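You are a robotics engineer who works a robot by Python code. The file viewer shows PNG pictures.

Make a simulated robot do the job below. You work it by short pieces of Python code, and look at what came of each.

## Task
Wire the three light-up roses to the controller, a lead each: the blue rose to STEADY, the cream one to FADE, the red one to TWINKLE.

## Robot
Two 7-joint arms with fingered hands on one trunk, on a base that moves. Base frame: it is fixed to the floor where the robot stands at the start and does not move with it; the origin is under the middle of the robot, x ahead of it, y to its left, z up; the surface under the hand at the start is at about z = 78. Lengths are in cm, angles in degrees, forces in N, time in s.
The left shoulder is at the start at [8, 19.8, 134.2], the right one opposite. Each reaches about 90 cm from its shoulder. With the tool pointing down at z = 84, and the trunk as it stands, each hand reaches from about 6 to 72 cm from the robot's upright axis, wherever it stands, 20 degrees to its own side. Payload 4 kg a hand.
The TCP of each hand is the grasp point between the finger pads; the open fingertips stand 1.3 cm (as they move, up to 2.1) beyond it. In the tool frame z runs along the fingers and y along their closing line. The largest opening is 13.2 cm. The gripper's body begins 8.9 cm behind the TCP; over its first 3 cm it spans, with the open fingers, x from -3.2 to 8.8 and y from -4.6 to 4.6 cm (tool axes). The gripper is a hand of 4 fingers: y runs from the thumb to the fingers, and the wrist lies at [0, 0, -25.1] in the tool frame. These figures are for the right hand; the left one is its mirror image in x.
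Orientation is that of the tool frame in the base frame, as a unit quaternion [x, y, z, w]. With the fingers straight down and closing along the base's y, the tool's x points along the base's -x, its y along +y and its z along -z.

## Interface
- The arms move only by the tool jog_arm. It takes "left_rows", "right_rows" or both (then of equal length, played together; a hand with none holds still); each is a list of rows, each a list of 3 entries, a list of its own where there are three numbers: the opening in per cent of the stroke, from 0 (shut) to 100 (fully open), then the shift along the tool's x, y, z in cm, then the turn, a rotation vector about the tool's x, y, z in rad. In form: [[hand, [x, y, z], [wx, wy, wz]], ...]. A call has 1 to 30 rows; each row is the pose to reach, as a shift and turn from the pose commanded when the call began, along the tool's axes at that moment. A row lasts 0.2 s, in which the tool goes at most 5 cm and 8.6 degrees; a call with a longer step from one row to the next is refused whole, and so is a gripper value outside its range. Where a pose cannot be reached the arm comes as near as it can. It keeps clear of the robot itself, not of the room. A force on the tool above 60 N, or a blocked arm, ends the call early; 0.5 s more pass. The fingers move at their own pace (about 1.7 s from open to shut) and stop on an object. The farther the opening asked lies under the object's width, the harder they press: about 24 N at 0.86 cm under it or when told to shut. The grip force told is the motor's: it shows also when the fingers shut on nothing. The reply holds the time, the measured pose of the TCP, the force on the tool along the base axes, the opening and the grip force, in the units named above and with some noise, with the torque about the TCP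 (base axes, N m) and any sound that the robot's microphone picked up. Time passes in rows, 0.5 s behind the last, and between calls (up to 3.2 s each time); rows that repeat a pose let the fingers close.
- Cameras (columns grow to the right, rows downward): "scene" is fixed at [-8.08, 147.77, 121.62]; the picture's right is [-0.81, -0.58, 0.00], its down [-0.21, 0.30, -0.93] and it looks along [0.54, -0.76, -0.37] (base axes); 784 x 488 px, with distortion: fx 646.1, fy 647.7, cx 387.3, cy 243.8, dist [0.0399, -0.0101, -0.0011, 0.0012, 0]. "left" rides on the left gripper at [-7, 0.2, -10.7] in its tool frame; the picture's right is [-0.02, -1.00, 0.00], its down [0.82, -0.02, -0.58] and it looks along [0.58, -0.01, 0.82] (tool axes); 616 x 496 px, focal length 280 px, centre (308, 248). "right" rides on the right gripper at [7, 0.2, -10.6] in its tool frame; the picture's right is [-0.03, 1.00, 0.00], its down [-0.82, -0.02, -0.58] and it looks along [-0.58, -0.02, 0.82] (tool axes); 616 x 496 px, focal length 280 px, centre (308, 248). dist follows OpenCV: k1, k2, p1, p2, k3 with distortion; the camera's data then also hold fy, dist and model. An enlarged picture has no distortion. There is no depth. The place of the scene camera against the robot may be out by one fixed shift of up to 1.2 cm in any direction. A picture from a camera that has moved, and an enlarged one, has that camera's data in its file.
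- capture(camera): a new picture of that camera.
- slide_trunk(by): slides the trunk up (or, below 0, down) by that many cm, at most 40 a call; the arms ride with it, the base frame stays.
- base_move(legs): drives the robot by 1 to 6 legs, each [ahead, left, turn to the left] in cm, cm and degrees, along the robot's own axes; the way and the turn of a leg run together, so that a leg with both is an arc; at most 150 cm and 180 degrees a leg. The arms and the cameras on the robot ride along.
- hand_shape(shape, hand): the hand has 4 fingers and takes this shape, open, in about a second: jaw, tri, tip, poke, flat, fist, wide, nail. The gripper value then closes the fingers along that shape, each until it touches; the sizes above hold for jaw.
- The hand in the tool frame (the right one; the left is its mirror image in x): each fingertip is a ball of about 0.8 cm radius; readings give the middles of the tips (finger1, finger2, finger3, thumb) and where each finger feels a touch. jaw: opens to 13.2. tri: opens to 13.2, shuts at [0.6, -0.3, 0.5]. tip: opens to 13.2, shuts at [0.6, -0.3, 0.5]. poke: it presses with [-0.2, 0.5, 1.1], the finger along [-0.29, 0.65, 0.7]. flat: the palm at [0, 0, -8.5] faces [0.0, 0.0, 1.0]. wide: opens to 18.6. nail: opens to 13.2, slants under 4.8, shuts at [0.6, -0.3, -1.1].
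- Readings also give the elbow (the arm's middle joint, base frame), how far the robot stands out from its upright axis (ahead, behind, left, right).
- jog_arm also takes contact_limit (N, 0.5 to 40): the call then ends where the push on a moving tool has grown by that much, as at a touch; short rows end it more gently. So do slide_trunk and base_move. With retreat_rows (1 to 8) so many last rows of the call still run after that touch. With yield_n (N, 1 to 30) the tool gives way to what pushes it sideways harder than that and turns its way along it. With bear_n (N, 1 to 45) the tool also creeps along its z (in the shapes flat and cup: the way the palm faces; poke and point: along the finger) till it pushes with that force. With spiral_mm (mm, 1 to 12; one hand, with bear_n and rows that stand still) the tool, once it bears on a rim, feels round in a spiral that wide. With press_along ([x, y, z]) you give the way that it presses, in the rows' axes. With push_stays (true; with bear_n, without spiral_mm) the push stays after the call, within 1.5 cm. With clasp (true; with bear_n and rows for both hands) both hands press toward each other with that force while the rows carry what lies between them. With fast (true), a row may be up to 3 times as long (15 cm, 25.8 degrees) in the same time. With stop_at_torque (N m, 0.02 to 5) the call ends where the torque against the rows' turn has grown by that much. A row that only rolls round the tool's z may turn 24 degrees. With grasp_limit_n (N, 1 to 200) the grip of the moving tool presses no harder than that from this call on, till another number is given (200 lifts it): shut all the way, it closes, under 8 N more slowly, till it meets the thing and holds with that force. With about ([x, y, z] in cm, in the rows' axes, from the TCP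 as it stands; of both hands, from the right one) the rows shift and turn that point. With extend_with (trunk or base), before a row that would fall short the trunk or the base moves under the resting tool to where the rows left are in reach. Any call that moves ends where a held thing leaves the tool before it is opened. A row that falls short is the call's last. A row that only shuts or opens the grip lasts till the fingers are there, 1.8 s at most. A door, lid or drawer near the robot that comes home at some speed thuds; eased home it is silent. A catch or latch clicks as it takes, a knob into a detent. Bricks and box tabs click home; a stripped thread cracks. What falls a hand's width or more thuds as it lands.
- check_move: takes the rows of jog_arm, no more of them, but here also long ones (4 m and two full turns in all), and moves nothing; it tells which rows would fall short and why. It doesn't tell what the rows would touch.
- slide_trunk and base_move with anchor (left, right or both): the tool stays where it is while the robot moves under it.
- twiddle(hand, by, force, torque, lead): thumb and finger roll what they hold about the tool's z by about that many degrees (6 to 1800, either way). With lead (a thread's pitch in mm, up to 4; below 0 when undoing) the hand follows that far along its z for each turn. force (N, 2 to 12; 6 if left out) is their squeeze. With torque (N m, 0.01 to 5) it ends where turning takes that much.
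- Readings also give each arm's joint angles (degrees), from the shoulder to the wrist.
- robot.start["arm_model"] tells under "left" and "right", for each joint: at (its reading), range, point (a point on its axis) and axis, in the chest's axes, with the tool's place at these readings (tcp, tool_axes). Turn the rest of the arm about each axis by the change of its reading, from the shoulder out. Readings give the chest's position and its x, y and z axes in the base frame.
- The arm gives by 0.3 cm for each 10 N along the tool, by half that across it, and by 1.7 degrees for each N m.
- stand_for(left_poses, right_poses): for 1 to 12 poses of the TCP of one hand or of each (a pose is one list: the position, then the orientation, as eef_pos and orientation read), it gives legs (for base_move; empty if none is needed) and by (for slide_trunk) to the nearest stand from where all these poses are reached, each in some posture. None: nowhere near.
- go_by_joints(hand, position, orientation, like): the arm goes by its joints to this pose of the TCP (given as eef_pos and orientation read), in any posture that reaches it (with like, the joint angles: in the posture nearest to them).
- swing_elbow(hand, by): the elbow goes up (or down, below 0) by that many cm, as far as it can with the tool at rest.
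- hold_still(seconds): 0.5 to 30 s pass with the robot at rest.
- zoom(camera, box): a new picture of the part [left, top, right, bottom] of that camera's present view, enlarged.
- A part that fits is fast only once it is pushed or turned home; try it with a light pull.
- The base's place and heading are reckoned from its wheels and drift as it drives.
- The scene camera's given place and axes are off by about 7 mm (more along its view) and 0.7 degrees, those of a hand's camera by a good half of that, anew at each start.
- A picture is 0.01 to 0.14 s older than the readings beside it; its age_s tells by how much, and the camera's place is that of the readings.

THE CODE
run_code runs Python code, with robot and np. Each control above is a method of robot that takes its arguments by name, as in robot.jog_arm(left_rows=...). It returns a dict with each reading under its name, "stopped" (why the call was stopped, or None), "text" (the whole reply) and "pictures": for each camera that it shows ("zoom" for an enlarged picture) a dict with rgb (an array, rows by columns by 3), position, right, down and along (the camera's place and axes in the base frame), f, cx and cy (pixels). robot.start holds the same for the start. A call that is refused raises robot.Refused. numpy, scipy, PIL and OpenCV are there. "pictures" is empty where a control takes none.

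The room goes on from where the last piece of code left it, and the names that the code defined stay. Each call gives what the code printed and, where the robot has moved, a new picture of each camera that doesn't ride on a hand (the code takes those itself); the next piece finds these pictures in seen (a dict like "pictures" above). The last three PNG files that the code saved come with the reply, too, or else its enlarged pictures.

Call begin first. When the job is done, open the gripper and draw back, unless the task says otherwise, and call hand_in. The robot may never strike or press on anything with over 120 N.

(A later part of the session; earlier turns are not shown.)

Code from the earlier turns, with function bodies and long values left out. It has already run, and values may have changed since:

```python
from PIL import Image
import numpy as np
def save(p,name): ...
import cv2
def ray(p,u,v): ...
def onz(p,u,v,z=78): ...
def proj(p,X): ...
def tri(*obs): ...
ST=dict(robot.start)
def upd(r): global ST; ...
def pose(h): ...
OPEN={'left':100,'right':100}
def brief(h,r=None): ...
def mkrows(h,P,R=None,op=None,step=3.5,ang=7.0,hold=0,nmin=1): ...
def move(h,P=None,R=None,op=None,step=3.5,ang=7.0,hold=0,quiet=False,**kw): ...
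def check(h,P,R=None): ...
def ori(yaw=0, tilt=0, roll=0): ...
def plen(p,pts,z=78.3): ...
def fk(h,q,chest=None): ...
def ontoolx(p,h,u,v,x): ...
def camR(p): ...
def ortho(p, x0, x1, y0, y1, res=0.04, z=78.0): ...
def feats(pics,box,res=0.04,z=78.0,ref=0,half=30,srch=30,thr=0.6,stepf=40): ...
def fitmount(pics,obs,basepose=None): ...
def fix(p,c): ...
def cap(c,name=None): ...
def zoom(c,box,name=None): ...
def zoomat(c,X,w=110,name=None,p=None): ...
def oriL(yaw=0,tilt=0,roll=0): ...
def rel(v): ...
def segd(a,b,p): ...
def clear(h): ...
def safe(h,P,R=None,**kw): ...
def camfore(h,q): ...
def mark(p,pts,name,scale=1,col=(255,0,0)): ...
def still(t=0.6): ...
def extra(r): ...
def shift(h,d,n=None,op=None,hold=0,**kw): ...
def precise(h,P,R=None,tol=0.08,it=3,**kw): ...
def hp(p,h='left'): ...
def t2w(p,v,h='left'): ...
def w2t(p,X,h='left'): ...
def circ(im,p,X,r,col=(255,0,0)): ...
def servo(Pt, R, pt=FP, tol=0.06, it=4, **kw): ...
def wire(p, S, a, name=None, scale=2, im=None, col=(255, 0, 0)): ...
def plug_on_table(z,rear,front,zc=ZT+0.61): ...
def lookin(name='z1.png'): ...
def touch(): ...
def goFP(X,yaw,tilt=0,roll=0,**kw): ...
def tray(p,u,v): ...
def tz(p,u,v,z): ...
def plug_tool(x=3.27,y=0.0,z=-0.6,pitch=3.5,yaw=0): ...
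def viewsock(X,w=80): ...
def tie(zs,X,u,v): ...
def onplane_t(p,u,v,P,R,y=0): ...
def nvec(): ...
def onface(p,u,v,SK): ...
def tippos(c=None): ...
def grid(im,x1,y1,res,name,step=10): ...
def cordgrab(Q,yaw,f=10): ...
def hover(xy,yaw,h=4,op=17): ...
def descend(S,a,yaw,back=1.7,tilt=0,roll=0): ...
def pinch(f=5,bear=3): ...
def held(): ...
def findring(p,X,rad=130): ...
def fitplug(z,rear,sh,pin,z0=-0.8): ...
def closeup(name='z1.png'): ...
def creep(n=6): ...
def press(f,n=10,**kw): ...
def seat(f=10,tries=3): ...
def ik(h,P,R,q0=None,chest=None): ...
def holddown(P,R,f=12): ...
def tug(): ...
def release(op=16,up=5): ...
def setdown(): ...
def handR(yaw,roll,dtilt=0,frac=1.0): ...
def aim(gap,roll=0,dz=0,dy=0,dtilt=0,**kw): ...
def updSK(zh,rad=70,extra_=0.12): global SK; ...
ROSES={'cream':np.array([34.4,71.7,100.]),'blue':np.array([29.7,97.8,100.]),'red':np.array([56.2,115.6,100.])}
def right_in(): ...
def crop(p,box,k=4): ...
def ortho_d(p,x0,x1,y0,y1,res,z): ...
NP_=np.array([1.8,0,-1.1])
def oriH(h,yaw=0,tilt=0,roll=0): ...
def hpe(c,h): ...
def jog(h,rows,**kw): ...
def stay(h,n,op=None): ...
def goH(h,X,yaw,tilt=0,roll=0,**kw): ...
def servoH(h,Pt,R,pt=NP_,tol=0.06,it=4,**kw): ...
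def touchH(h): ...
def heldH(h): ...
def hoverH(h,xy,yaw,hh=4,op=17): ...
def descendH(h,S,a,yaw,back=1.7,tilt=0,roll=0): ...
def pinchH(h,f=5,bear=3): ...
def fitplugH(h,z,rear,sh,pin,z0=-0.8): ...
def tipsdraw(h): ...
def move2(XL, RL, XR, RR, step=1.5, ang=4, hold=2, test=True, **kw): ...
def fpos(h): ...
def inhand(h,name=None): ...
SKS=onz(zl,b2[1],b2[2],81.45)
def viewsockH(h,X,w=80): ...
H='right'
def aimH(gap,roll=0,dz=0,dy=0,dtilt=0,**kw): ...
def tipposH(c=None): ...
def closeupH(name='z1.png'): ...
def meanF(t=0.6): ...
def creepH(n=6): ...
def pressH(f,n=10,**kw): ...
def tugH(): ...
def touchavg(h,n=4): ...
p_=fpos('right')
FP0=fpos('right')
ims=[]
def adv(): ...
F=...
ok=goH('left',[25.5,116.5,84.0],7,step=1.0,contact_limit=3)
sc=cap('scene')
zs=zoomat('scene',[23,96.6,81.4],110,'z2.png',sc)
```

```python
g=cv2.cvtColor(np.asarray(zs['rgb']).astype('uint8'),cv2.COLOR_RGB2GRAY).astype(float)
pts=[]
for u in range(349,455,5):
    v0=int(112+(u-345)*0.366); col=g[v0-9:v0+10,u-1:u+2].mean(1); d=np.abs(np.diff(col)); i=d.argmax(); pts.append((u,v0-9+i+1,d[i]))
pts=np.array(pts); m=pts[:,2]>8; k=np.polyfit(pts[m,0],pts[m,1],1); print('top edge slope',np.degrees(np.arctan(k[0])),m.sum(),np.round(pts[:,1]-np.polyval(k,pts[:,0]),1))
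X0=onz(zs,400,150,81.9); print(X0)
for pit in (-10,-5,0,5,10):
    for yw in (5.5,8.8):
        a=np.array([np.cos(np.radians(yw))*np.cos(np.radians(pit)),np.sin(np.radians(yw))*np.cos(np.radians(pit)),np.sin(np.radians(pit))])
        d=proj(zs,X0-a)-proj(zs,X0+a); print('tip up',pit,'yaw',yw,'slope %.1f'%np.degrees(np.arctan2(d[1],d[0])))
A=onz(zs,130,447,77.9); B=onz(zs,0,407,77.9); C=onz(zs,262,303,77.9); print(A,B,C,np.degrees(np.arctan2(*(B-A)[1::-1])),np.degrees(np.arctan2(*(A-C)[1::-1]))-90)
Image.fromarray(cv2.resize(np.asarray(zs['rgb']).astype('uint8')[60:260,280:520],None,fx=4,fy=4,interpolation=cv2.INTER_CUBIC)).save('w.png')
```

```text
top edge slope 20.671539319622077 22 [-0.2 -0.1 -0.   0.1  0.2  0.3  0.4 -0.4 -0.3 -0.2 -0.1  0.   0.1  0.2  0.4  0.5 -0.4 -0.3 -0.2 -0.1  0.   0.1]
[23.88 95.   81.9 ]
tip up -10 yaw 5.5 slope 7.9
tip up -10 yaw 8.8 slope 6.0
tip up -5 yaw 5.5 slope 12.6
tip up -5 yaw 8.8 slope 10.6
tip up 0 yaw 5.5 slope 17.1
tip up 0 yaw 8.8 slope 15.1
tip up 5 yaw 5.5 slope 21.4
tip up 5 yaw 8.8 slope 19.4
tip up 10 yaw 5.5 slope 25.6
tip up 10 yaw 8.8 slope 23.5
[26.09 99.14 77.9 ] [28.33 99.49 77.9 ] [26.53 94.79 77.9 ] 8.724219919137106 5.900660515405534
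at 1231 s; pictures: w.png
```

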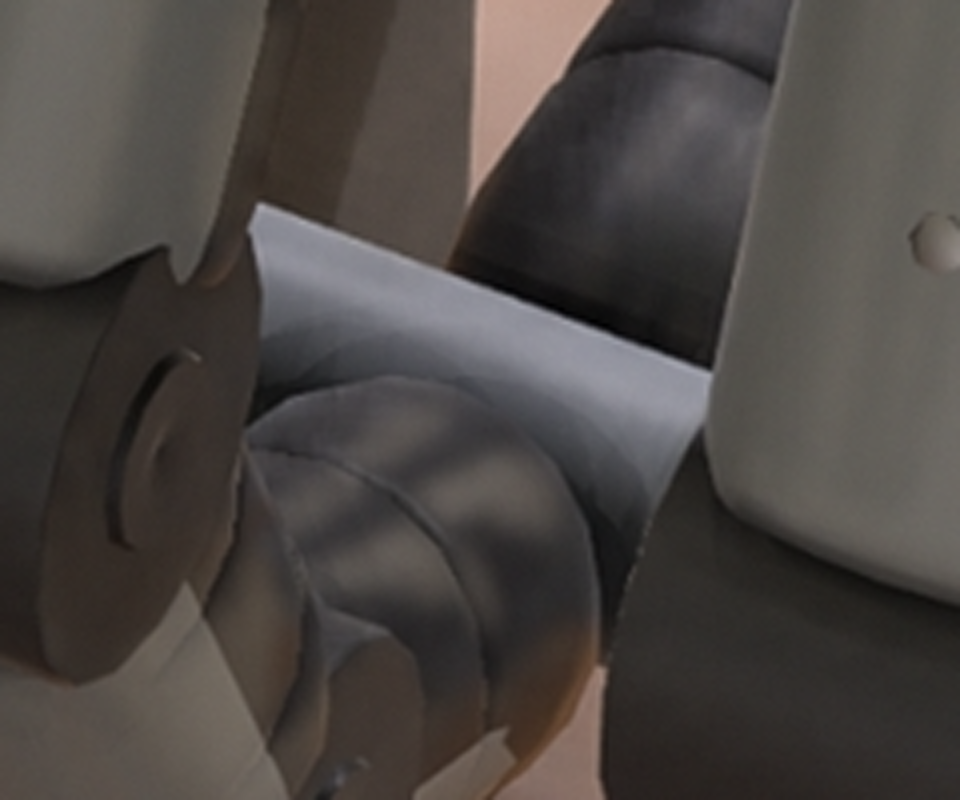

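```python
def slope(name='z2.png'):
    zs=zoomat('scene',[23,96.6,81.4],110,name,sc); g=cv2.cvtColor(np.asarray(zs['rgb']).astype('uint8'),cv2.COLOR_RGB2GRAY).astype(float)
    best=None; us=np.arange(352,446,2)
    gy=np.diff(cv2.GaussianBlur(g,(0,0),0.8),axis=0)
    from scipy.ndimage import map_coordinates
    for v0 in np.arange(95,165,0.25):
        for s in np.arange(8,28,0.25):
            vs=v0+(us-400)*np.tan(np.radians(s)); sc_=np.clip(map_coordinates(gy,[vs,us],order=1),-8,12).mean()
            if best is None or sc_>best[0]: best=(sc_,v0,s)
    return np.round(best,2)
print(slope())
r=jog('right',stay('right',5,0),grasp_limit_n=4); p_=fpos('right')
shift('right',[0,0,0.28],n=3,hold=2); print(touchavg('right',2),fpos('right')-p_,slope())
z1_=zoom('right',[248,225,368,335],'z1.png')
```

```text
[ 12.   129.25  20.25]
(array([[  nan,   nan,   nan],
       [-1.82,  0.59, -1.17],
       [-1.77, -0.61, -1.07],
       [  nan,   nan,   nan]]), array([ 0.94,  0.08, -0.57])) [-0.02  0.04  0.1 ] [ 12.   124.25  18.25]
at 1235 s; pictures: scene, z2.png, z1.png
```

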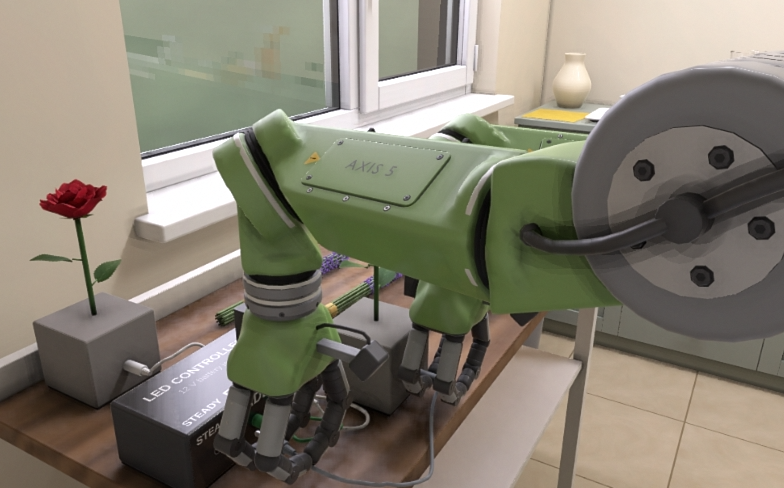

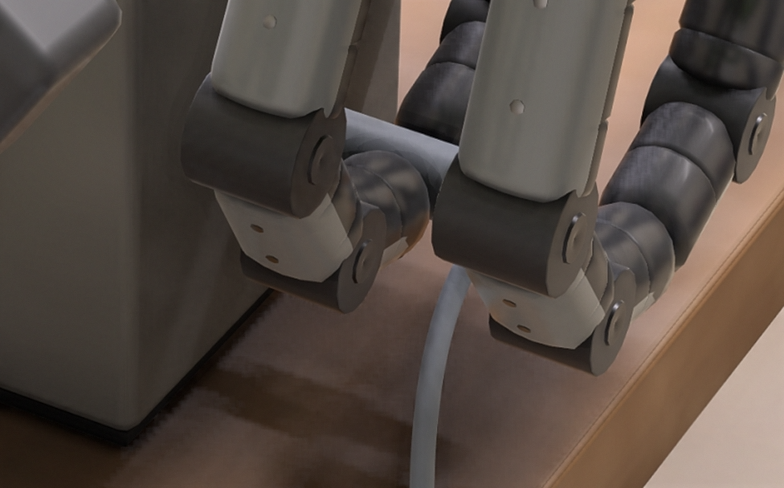

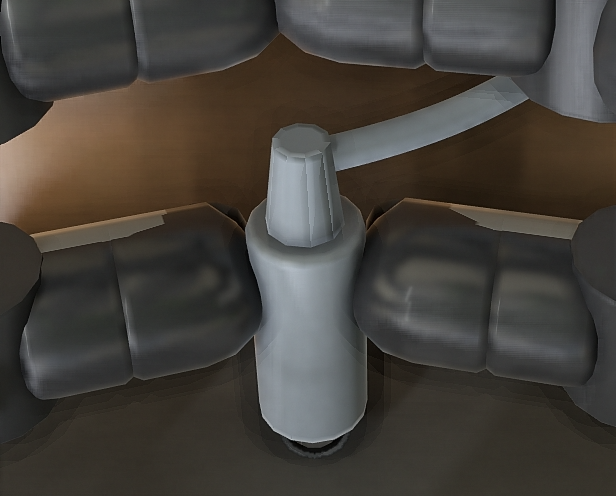

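```python
for i in range(3):
    s_=slope()
    if s_[2]<16.8: break
    shift('right',np.array([0,0,0.1])+nvec()*0.03,n=1,hold=2); print(meanF(),slope())
r=jog('right',stay('right',5,0),grasp_limit_n=14); print(touchavg('right',2),slope())
FP0=fpos('right'); ims=[]; print(FP0)
for f in (7,9,10):
    sn=pressH(f,9); a_=adv(); print('   advance %.2f'%a_,slope()); ims.append(zoom('right',[248,225,368,335])['rgb'][:,120:500])
    if sn or a_>0.6: break
Image.fromarray(np.hstack(ims).astype('uint8')).save('w.png'); clear('right')
```

```text
[-1.74 -0.21 -0.58] [ 12.  120.   16.5]
(array([[  nan,   nan,   nan],
       [-1.82,  0.6 , -1.07],
       [-1.82, -0.56, -1.08],
       [  nan,   nan,   nan]]), array([-1.81, -0.38, -1.07])) [ 12.  116.5  15. ]
[23.03 96.53 81.48]
press 7 tip [ 0.78  0.13 -0.21] F [-6.26, -0.91, -0.36] [] None right_touch: [-, [-1.7, 0.57, -1.14], [-1.78, -0.61, -1.17], -]
   advance 0.24 [ 12.   114.25  14.  ]
press 9 tip [ 0.88  0.2  -0.34] F [-8.21, -1.36, -0.19] [] None right_touch: [-, [-1.89, 0.58, -1.15], [-1.78, -0.61, -1.09], -]
   advance 0.34 [ 12.   118.25  15.75]
press 10 tip [ 0.85 -0.02 -0.31] F [-9.39, -1.76, -0.07] [] None right_touch: [-, [-1.72, 0.57, -1.09], [-1.81, -0.57, -1.14], -]
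   advance 0.31 [ 11.49 121.75  16.25]
right clear(arm,hand) {'cream': (19.6, 21.0), 'blue': (1.2, 1.6), 'red': (32.0, 33.4)} elbow [ -8.47  86.37 108.05]
at 1244 s; pictures: scene, z2.png, w.png
```

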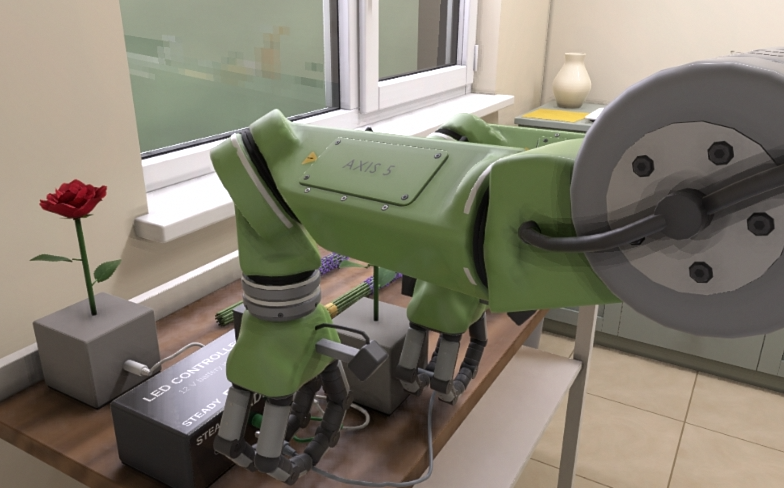

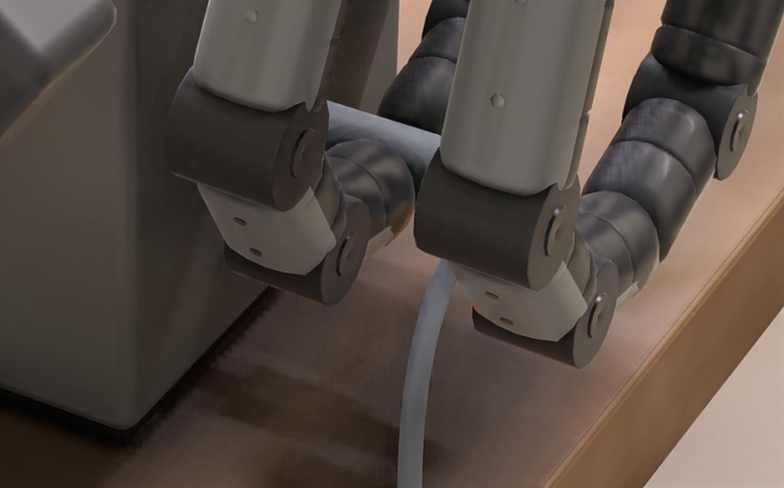

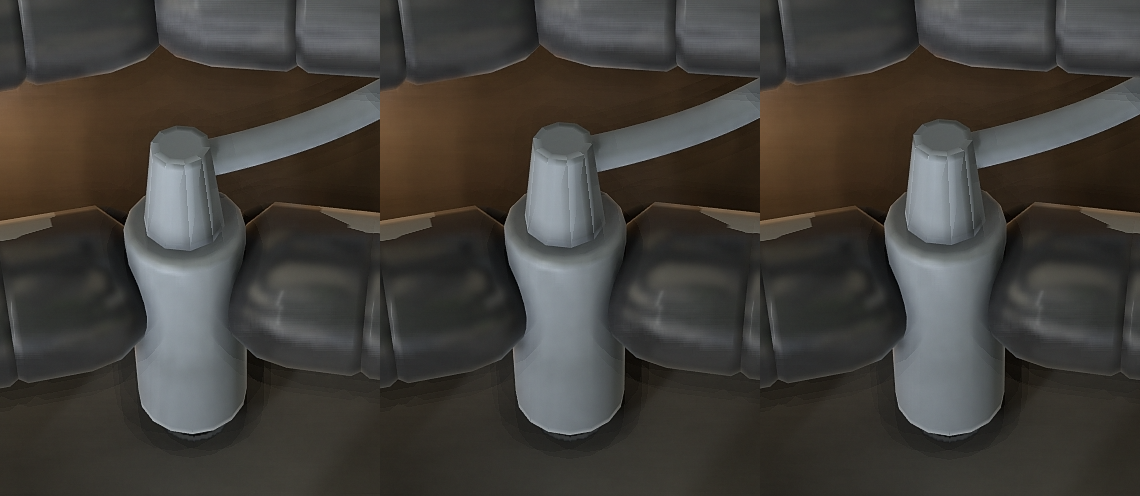

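```python
ims=[]
for f in (10.5,11,11):
    sn=pressH(f,9); a_=adv(); print('   advance %.2f'%a_,slope()); ims.append(zoom('right',[248,225,368,335])['rgb'][:,120:500])
    if sn or a_>0.85: break
Image.fromarray(np.hstack(ims).astype('uint8')).save('w.png'); clear('right')
```

```text
press 10.5 tip [ 1.2   0.2  -0.36] F [-8.83, -1.53, 0.09] [] None right_touch: [-, [-1.76, 0.59, -1.14], [-1.78, -0.6, -1.07], -]
   advance 0.66 [  8.81 116.75  14.5 ]
press 11 tip [ 1.67  0.15 -0.34] F [-7.94, -1.32, -0.49] ['heard: snap'] None right_touch: [-, [-1.76, 0.58, -1.08], [-1.76, -0.57, -1.12], -]
   advance 1.13 [  4.52 122.5   17.75]
right clear(arm,hand) {'cream': (19.3, 20.8), 'blue': (0.4, 0.7), 'red': (31.2, 32.6)} elbow [ -7.6   86.61 108.34]
at 1248 s; pictures: scene, z2.png, w.png
```

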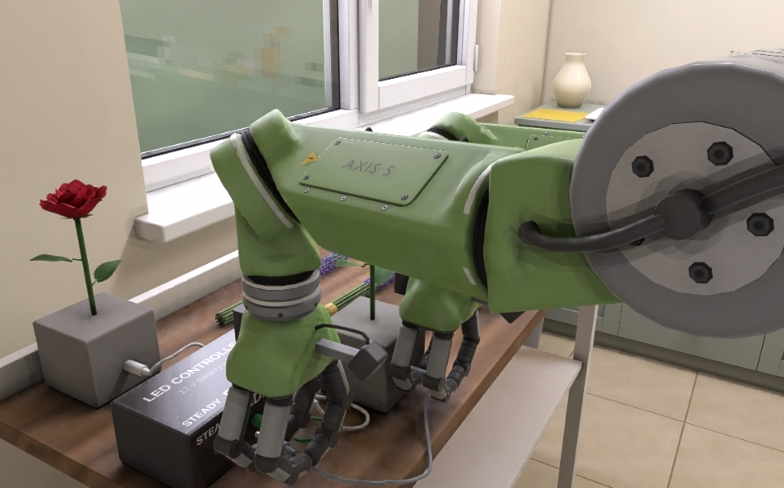

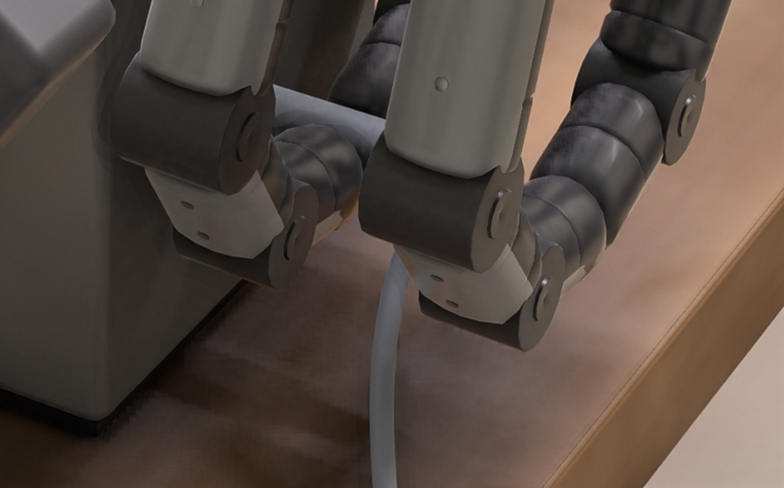

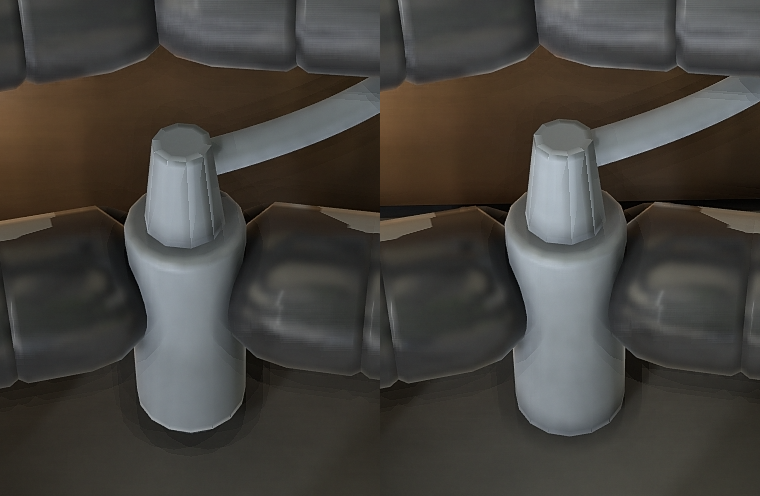

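```python
tugH()
r=shift('right',[0,0,0],op=16,hold=4,grasp_limit_n=200); print(ST['right_width'],touchH('right'))
shift('right',np.array([0,0,2.2])-nvec()*0.6,n=4,contact_limit=3)
z1_=zoom('right',[228,215,388,345],'z1.png')
shift('right',np.array([0,0,1.0])-nvec()*3.5,n=4,contact_limit=3)
shift('right',np.array([0,0,4.0])-nvec()*1.5,n=4,contact_limit=3)
still(0.6); cr=cap('right'); save(cr,'r.png'); zs=zoomat('scene',[23.5,96.6,81.4],110,'z2.png',sc); print(heldH('left'),fpos('right')); clear('right')
```

```text
pull 2.2 [ 1.99  1.27 -2.05] [ 1.61  0.11 -0.26]
2.14 no touch
left_touch: [-, [1.86, 0.64, -1.08], [1.81, -0.61, -1.09], -] 10.0 [[-1.85, 0.45, -1.03], [1.79, 1.0, -1.15], [1.76, -1.11, -1.2], [-1.83, -0.79, -0.98]]
True [18.28 95.99 88.78]
right clear(arm,hand) {'cream': (23.8, 23.0), 'blue': (9.5, 6.2), 'red': (38.0, 37.7)} elbow [-12.81  85.03 107.96]
at 1261 s; pictures: scene, z1.png, r.png, z2.png
```

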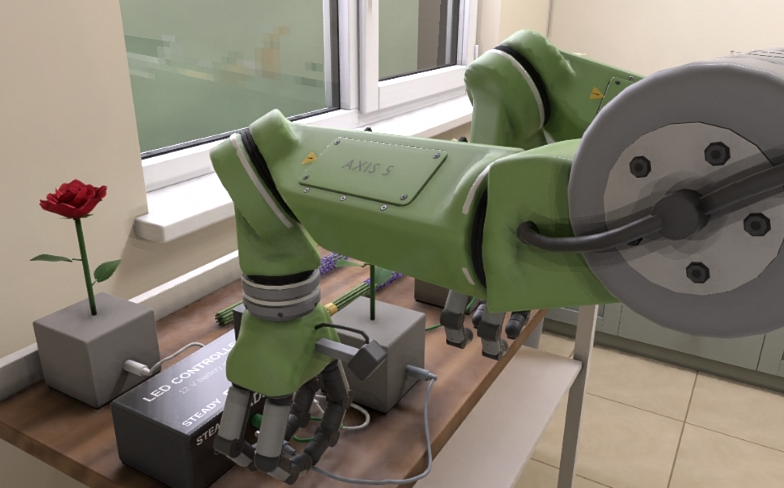

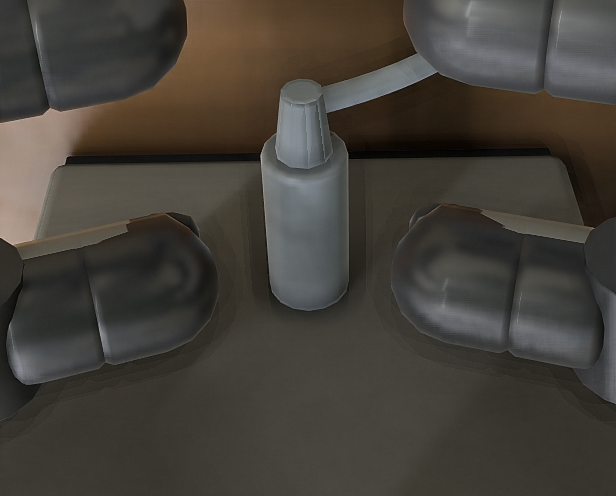

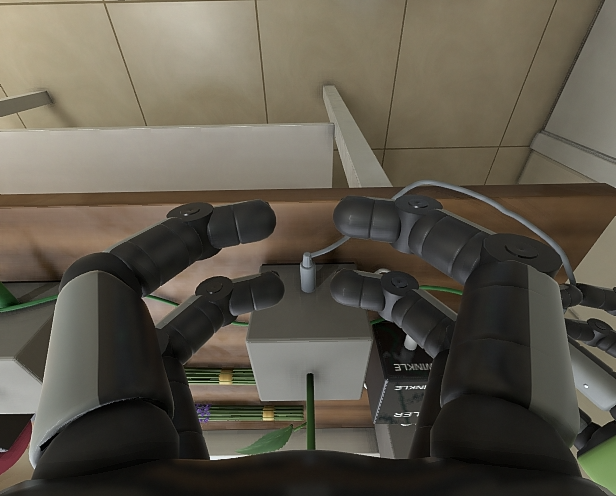

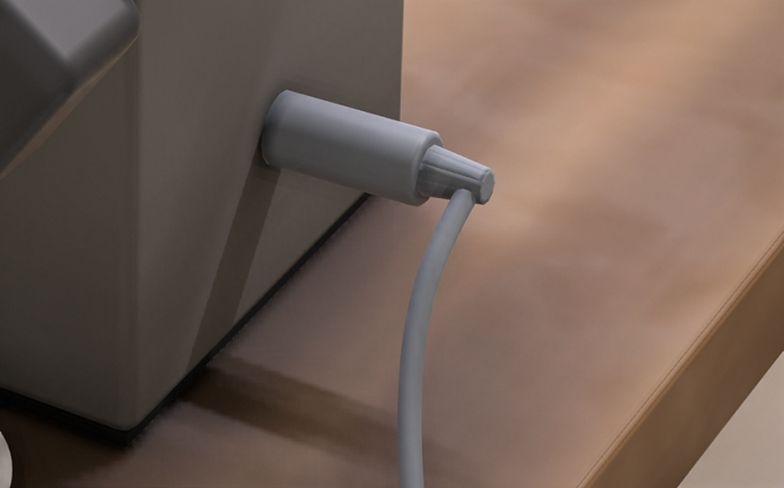

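```python
ok=safe('right',np.array([16,80,93.]),ori(7,0),quiet=True,step=2.5); clear('right')
if ok: ok=safe('right',np.array([14,62,96.]),ori(5,0),quiet=True,step=2.5); clear('right')
if ok: ok=safe('right',rel([30,-47,97]),ori(5,0),quiet=True,step=2.5)
r=upd(robot.hand_shape(shape='jaw',hand='right')); OPEN['right']=100
shift('right',[0,0,0],op=3,hold=9); brief('right')
ok2=goH('left',[27,117.7,83.5],7,roll=-8,step=1.0,contact_limit=3); print(ok,ok2,heldH('left'),fpos('left'))
save(cap('left'),'l.png')
```

```text
right clear(arm,hand) {'cream': (18.0, 13.1), 'blue': (19.6, 15.4), 'red': (48.0, 47.0)} elbow [-13.53  81.7  110.19]
right clear(arm,hand) {'cream': (22.4, 16.4), 'blue': (33.9, 32.2), 'red': (62.8, 61.7)} elbow [-11.43  76.94 112.82]
right p [ 3.63 57.29 97.01] z [ 0. -0. -1.] x [-1.   -0.09 -0.  ] F [-0.4, 0.1, 0.0] w 0.31 g 0.0 stop None
left_touch: [-, [2.0, 0.57, -1.03], [1.79, -0.65, -1.09], -] 9.8 [[-1.85, 0.45, -1.03], [1.79, 1.0, -1.15], [1.76, -1.11, -1.2], [-1.83, -0.79, -0.98]]
True True True [ 26.78 117.73  83.49]
at 1278 s; pictures: scene, l.png
```

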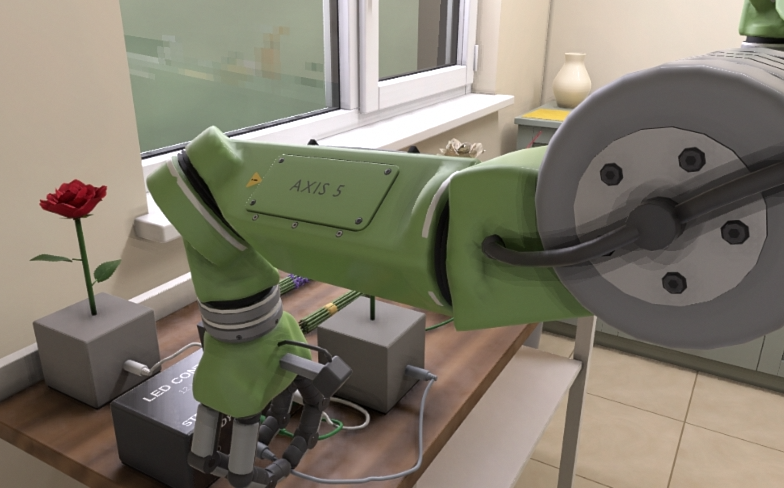

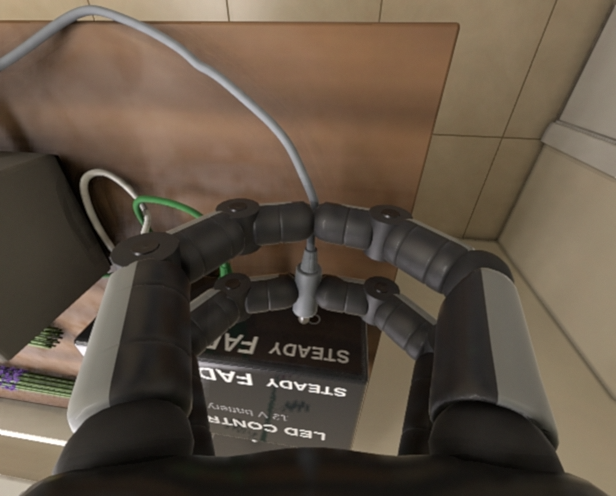

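```python
r=upd(robot.base_move(legs=[[14,0,0]],anchor='left',contact_limit=4)); print(r['stopped'],ST['robot x, y, heading'],ST['chest position'],fpos('left'),heldH('left'))
r=upd(robot.slide_trunk(by=2,anchor='left')); print(r['stopped'],ST['chest position'],fpos('left')); brief('right')
still(0.6); cl=cap('left'); save(cl,'l.png')
ROSES['blue']=np.array([30.2,97.6,100.3]); ROSES['cream']=np.array([33.5,71.5,100.]); ROSES['red']=np.array([55.2,115.4,100.])
zl=zoomat('left',SKS,80,'z1.png',cl)
```

```text
left_touch: [-, [1.93, 0.62, -1.1], [1.78, -0.49, -1.06], -] 9.7 [[-1.85, 0.45, -1.03], [1.79, 1.0, -1.15], [1.76, -1.11, -1.2], [-1.83, -0.79, -0.98]]
None [-16.09, 103.07, 4.6] [-15.88, 102.62, 138.09] [ 26.82 117.93  83.58] True
None [-15.9, 102.62, 139.73] [ 26.83 117.84  83.54]
right p [17.63 58.55 99.01] z [ 0. -0. -1.] x [-1.   -0.09 -0.  ] F [-0.2, -0.2, 0.2] w 0.31 g 0.0 stop None
at 1283 s; pictures: scene, l.png, z1.png
```

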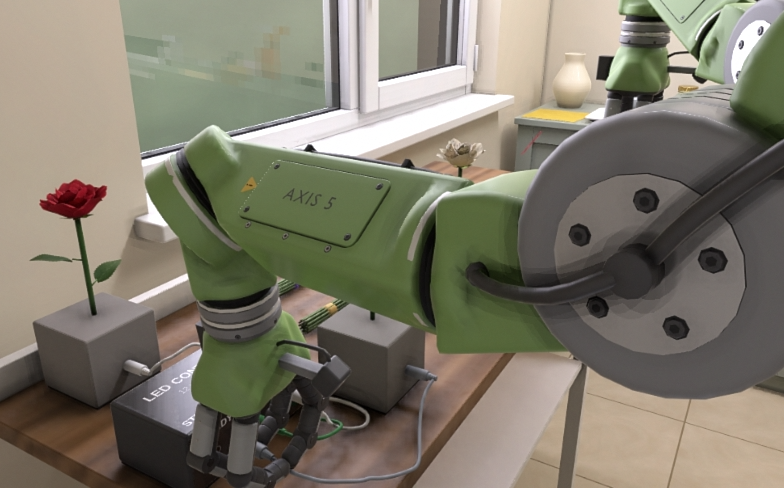

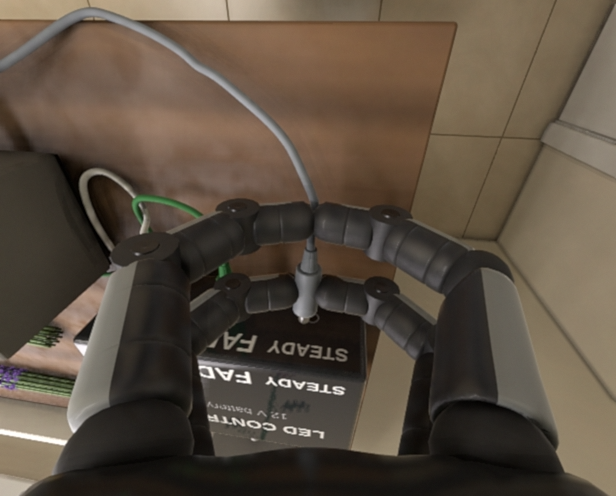

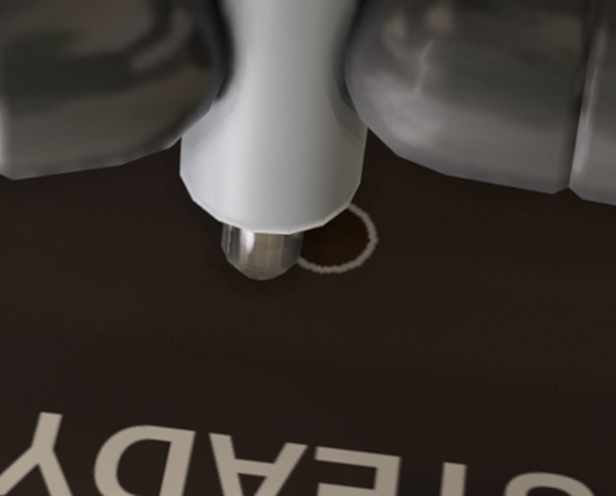

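```python
print(onz(zl,331,237,81.45))
ok=True
for P,R in [([28,60,102],ori(42,8)),([41,66,107],ori(68,10)),([45,81,109],ori(90,10)),([43,101,107],ori(97,7)),([42.5,111,97],ori(97,6))]:
    ok=safe('right',np.array(P,float),R,quiet=True,step=2.5); clear('right')
    if not ok: break
print(ok,ST['right_joint angles']); print(check('right',np.array([40,116,86.4]),ori(97,6))[:200])
save(cap('right'),'r.png')
```

```text
[ 31.35 118.7   81.45]
right clear(arm,hand) {'cream': (20.6, 10.9), 'blue': (28.6, 33.2), 'red': (57.5, 57.0)} elbow [  2.63  76.1  117.7 ]
right clear(arm,hand) {'cream': (19.5, 11.4), 'blue': (26.4, 30.9), 'red': (52.9, 48.3)} elbow [ 12.53  74.58 123.12]
right clear(arm,hand) {'cream': (21.5, 15.8), 'blue': (23.2, 22.4), 'red': (43.4, 34.6)} elbow [ 15.58  80.62 125.51]
right clear(arm,hand) {'cream': (24.2, 26.7), 'blue': (17.9, 13.3), 'red': (29.6, 18.7)} elbow [ 14.84  89.59 122.98]
right clear(arm,hand) {'cream': (24.7, 33.0), 'blue': (11.7, 11.4), 'red': (17.3, 8.0)} elbow [ 15.39  94.53 119.57]
True [-21.9, 28.1, 31.5, 41.7, 143.0, 122.9, -21.6]
every row is in reach
right fingertips at the last pose, as now bent (base frame): [[38.9, 114.1, 85.7], [38.5, 117.6, 86.1], [40.5, 117.9, 86.1], [40.9, 114.3, 85.6]]
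at 1295 s; pictures: scene, r.png
```

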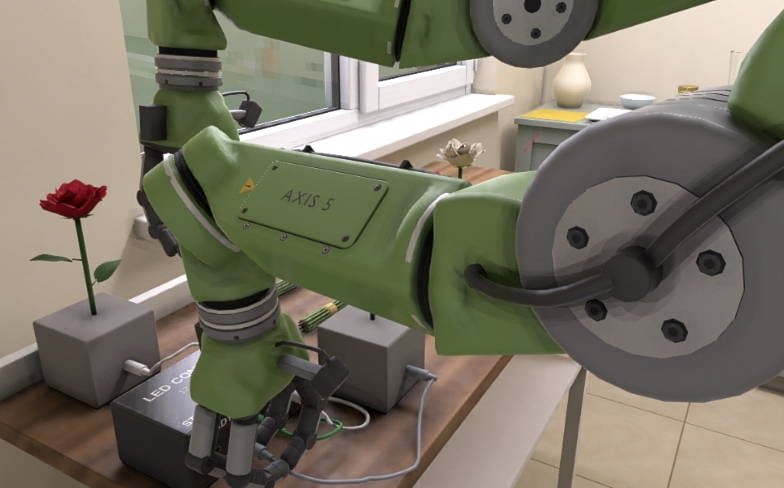

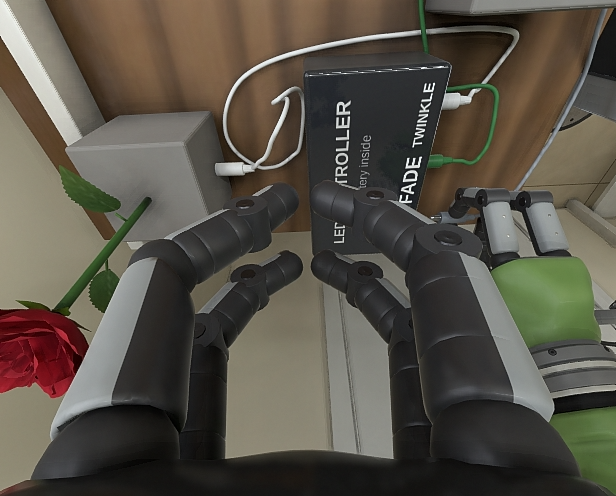

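```python
cr=cap('right')
for uv in [(305,75),(449,58),(313,252)]: print(onz(cr,*uv,84.9))
ok=safe('right',np.array([40.3,116,92.]),ori(97,6),quiet=True,step=2.0); clear('right')
if ok: ok=holddown(np.array([39.8,117.3,86.5]),ori(97,6),15)
print(ok); save(cap('right'),'r.png')
r=jog('left',stay('left',4,0),grasp_limit_n=14); print(touchavg('left',2)); print([l for l in ST['text'].split('\n') if 'pressing' in l])
zinL=inhand('left','z1.png')
```

```text
[ 43.19 106.6   84.9 ]
[ 34.06 104.8   84.9 ]
[ 41.   122.28  84.9 ]
right clear(arm,hand) {'cream': (26.3, 36.7), 'blue': (10.3, 12.9), 'red': (13.7, 8.1)} elbow [ 14.48  96.76 118.9 ]
right clear(arm,hand) {'cream': (26.8, 37.7), 'blue': (9.4, 13.6), 'red': (11.8, 8.6)} elbow [ 14.55  97.65 118.74]
STOP stopped in row 8 (right hand): the force on the tool changed by as much as was asked; the commanded pose now lies on the row's line, as far along as the tool got
right at [ 39.82 117.38  86.67] [-0.2, 0.6, 0.1]
['right_mean force: [-2.92, -1.41, 14.27]', 'right_touch: [[2.32, 0.63, 1.36], -, -, [2.31, -1.24, 1.4]]'] None [ 39.81 117.39  86.76]
right clear(arm,hand) {'cream': (27.5, 37.8), 'blue': (9.1, 13.7), 'red': (10.5, 8.5)} elbow [ 15.15  98.3  119.72]
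True
(array([[  nan,   nan,   nan],
       [ 1.93,  0.6 , -0.97],
       [ 1.76, -0.61, -1.15],
       [  nan,   nan,   nan]]), array([ 0.18,  0.11, -0.  ]))
['right_still pressing with: 15']
at 1304 s; pictures: scene, r.png, z1.png
```

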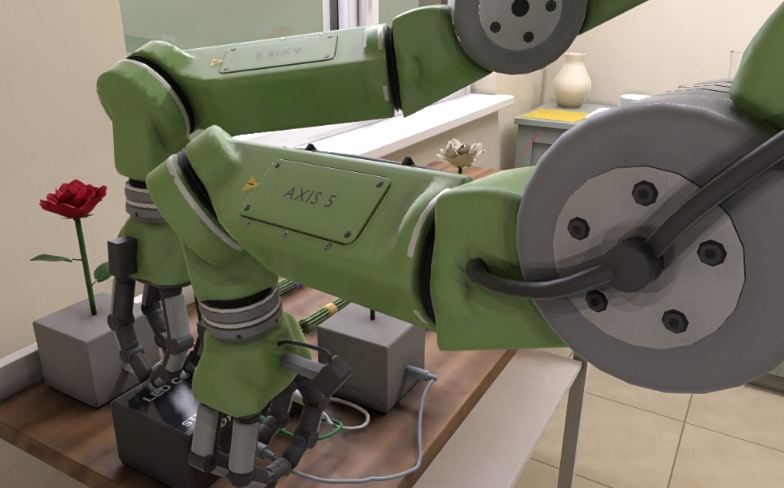

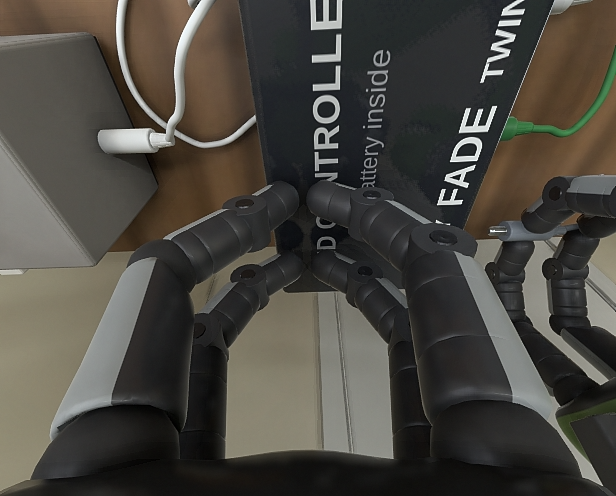

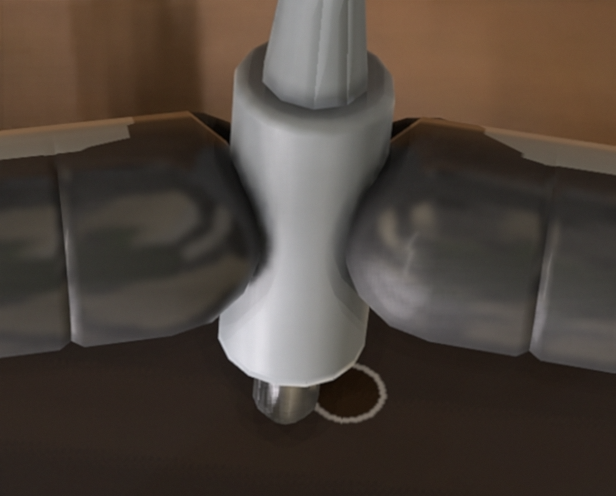

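```python
H='left'; ST_,AT_=fitplugH('left',zinL,(312,132),(291,386),(283,424),-1.03); FR=0.9; YAW=6.8; ROLL=-12
SK=onz(zinL,351,393,81.45); print(SK)
aimH(1.8,ROLL,dz=0.6,contact_limit=3,it=2); aimH(1.6,ROLL,contact_limit=3,it=2)
v=viewsockH('left',SK); SK=onz(v[0],v[1],v[2],81.45); print(SK)
aimH(0.6,ROLL,contact_limit=3); clear('left')
zh=closeupH(); updSK(zh,extra_=0.05); print(tipposH(),touchH('left'))
save(cap('left'),'l.png'); cr=cap('right'); zoomat('right',SK-nvec()*2,130,'z2.png',cr)
```

```text
S [ 3.25  0.05 -1.04] pitch -0.6 yaw 2.6 res [ 0.18  0.27 -0.74 -0.86  0.57  0.57]
[ 31.37 118.75  81.45]
servo err [ 0.03  0.04 -0.11] ang 0.1 F [0.6, 0.2, -0.3]
servo err [0.   0.09 0.06] ang 0.1 F [-0.7, -0.3, -0.3]
  ring [ 24.95 294.5  253.5    0.73]
[ 31.47 118.68  81.45]
servo err [0.04 0.06 0.04] ang 0.1 F [0.6, -1.0, 0.1]
left clear(arm,hand) {'cream': (43.0, 42.7), 'blue': (16.9, 17.0), 'red': (21.4, 22.6)} elbow [ -3.66 122.99 112.3 ]
ring [ 24.62 278.5  340.5    0.73] SK [ 31.52 118.7   81.44]
[-0.7  -0.06 -0.03] left_touch: [-, [1.94, 0.56, -1.03], [1.82, -0.57, -1.04], -]
at 1314 s; pictures: scene, z1.png, l.png, z2.png
```

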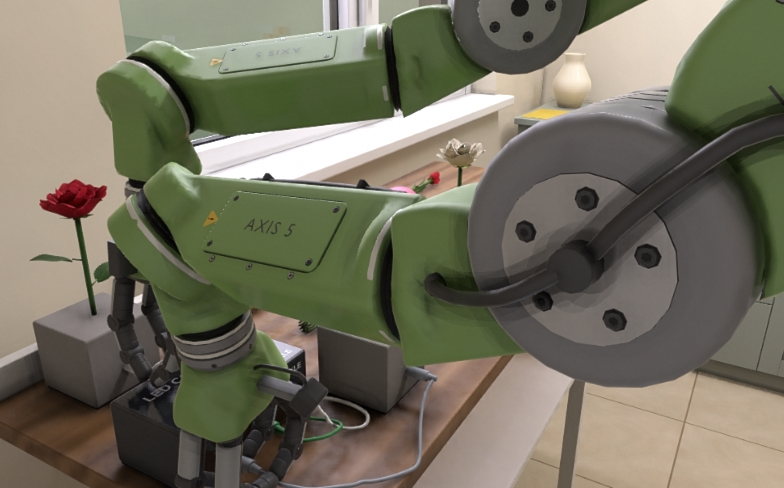

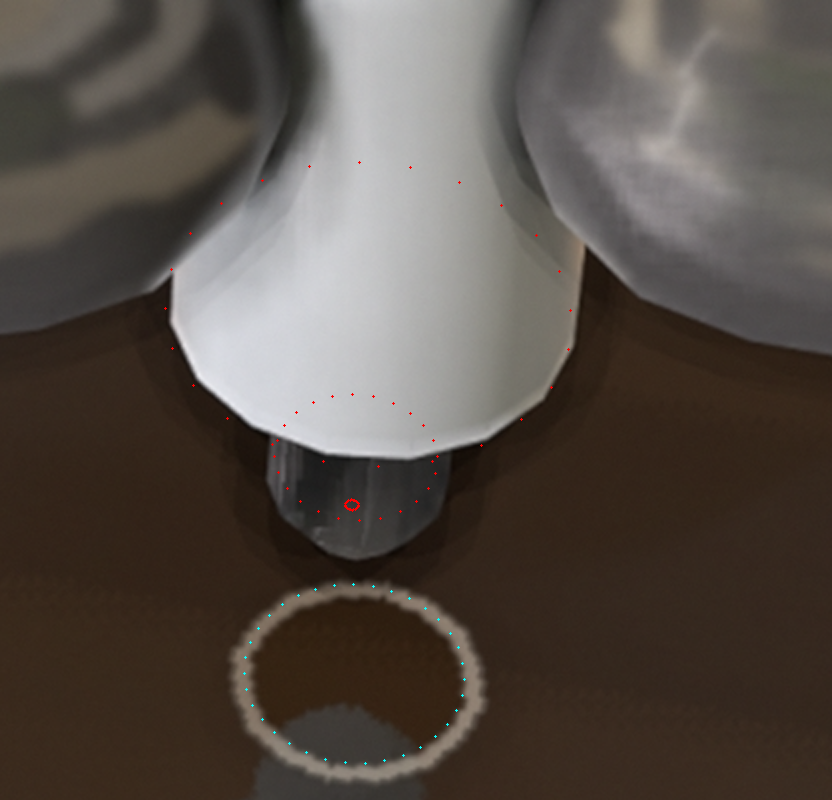

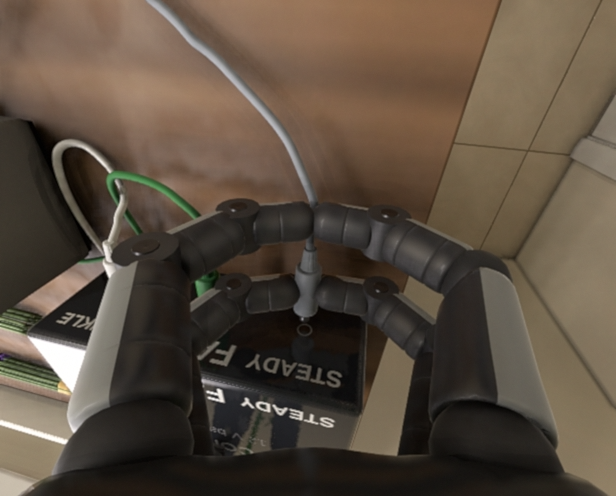

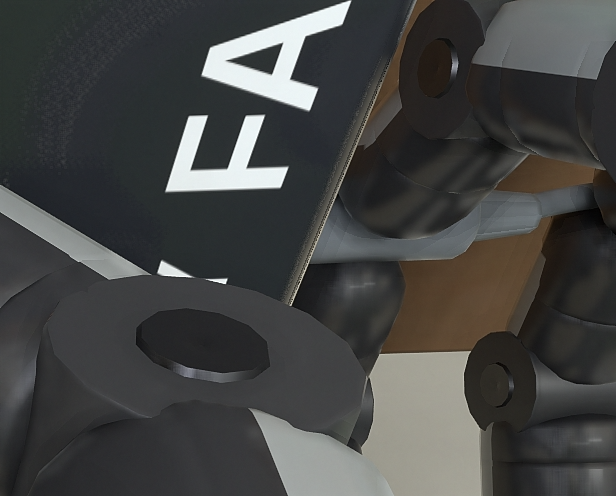

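```python
aimH(0.3,ROLL,contact_limit=3,tol=0.05); creepH(); zh=closeupH(); print(findring(zh,SK,70),touchH('left'))
```

```text
servo err [-0.01 -0.01  0.03] ang 0.0 F [0.8, 0.5, 0.0]
[-0.23 -0.05  0.01] [ 0.21 -0.15 -0.37]
[-0.11 -0.03 -0.06] [-0.4   0.09  0.04]
[ 0.07 -0.05 -0.04] [-2.51  0.86  0.65]
(np.float32(14.690011), np.float64(292.5), np.float64(260.5), np.float64(0.7400000000000001)) left_touch: [-, [1.81, 0.57, -0.97], [1.79, -0.57, -1.0], -]
at 1321 s; pictures: scene, z1.png
```

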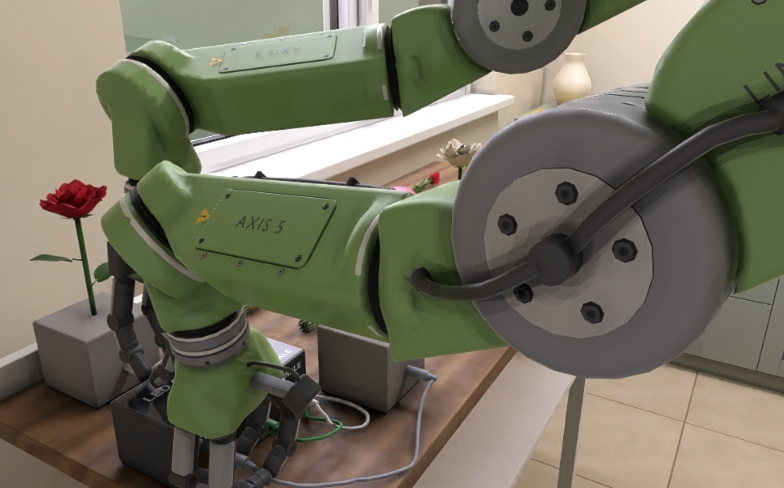

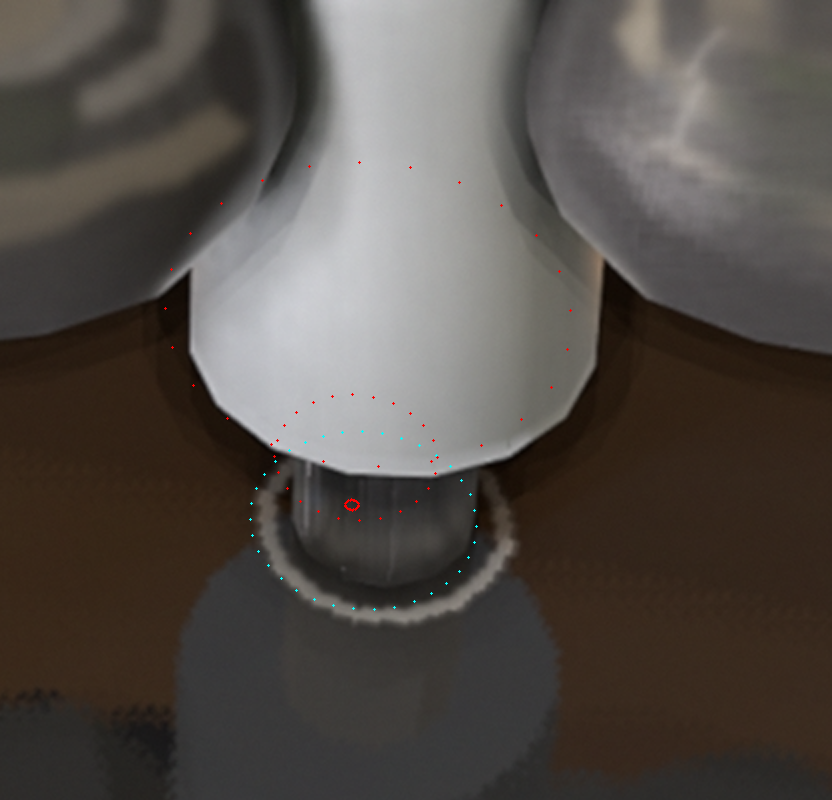

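```python
l_=np.array([-nvec()[1],nvec()[0],0])
shift('left',l_*0.08+[0,0,0.07],n=1,hold=1); print(meanF(),tipposH())
ims=[]; sn=False
for f in (6,8.5,10,11):
    sn=pressH(f,9); print('   right',pose('right')[0],ST['right_wrist_force']); ims.append(zoom('left',[258,245,358,345])['rgb'][:,160:460])
    if sn or tipposH()[0]>1.2: break
Image.fromarray(np.hstack(ims).astype('uint8')).save('w.png'); zh=closeupH(); print(sn)
```

```text
[-2.55  0.61  0.45] [0.14 0.07 0.14]
press 6 tip [ 0.27 -0.09 -0.13] F [-4.53, -0.14, 0.81] [] None left_touch: [-, [1.74, 0.61, -0.99], [1.76, -0.56, -1.02], -]
   right [ 39.99 117.33  86.64] [-0.6, -2.2, 15.2]
press 8.5 tip [ 0.32 -0.09 -0.1 ] F [-7.83, -0.41, 1.09] [] None left_touch: [-, [1.78, 0.54, -0.95], [1.79, -0.57, -0.89], -]
   right [ 39.98 117.33  86.6 ] [1.1, -1.9, 14.0]
press 10 tip [ 0.47 -0.03 -0.06] F [-9.38, -0.5, 1.61] [] None left_touch: [-, [1.77, 0.64, -0.97], [1.75, -0.66, -1.0], -]
   right [ 40.   117.33  86.63] [-0.5, 0.2, 15.3]
press 11 tip [ 0.6  -0.01  0.09] F [-10.74, -0.89, 1.95] [] None left_touch: [-, [1.8, 0.58, -1.01], [1.81, -0.58, -0.99], -]
   right [ 40.04 117.34  86.62] [1.9, -1.4, 14.5]
False
at 1331 s; pictures: scene, w.png, z1.png
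```

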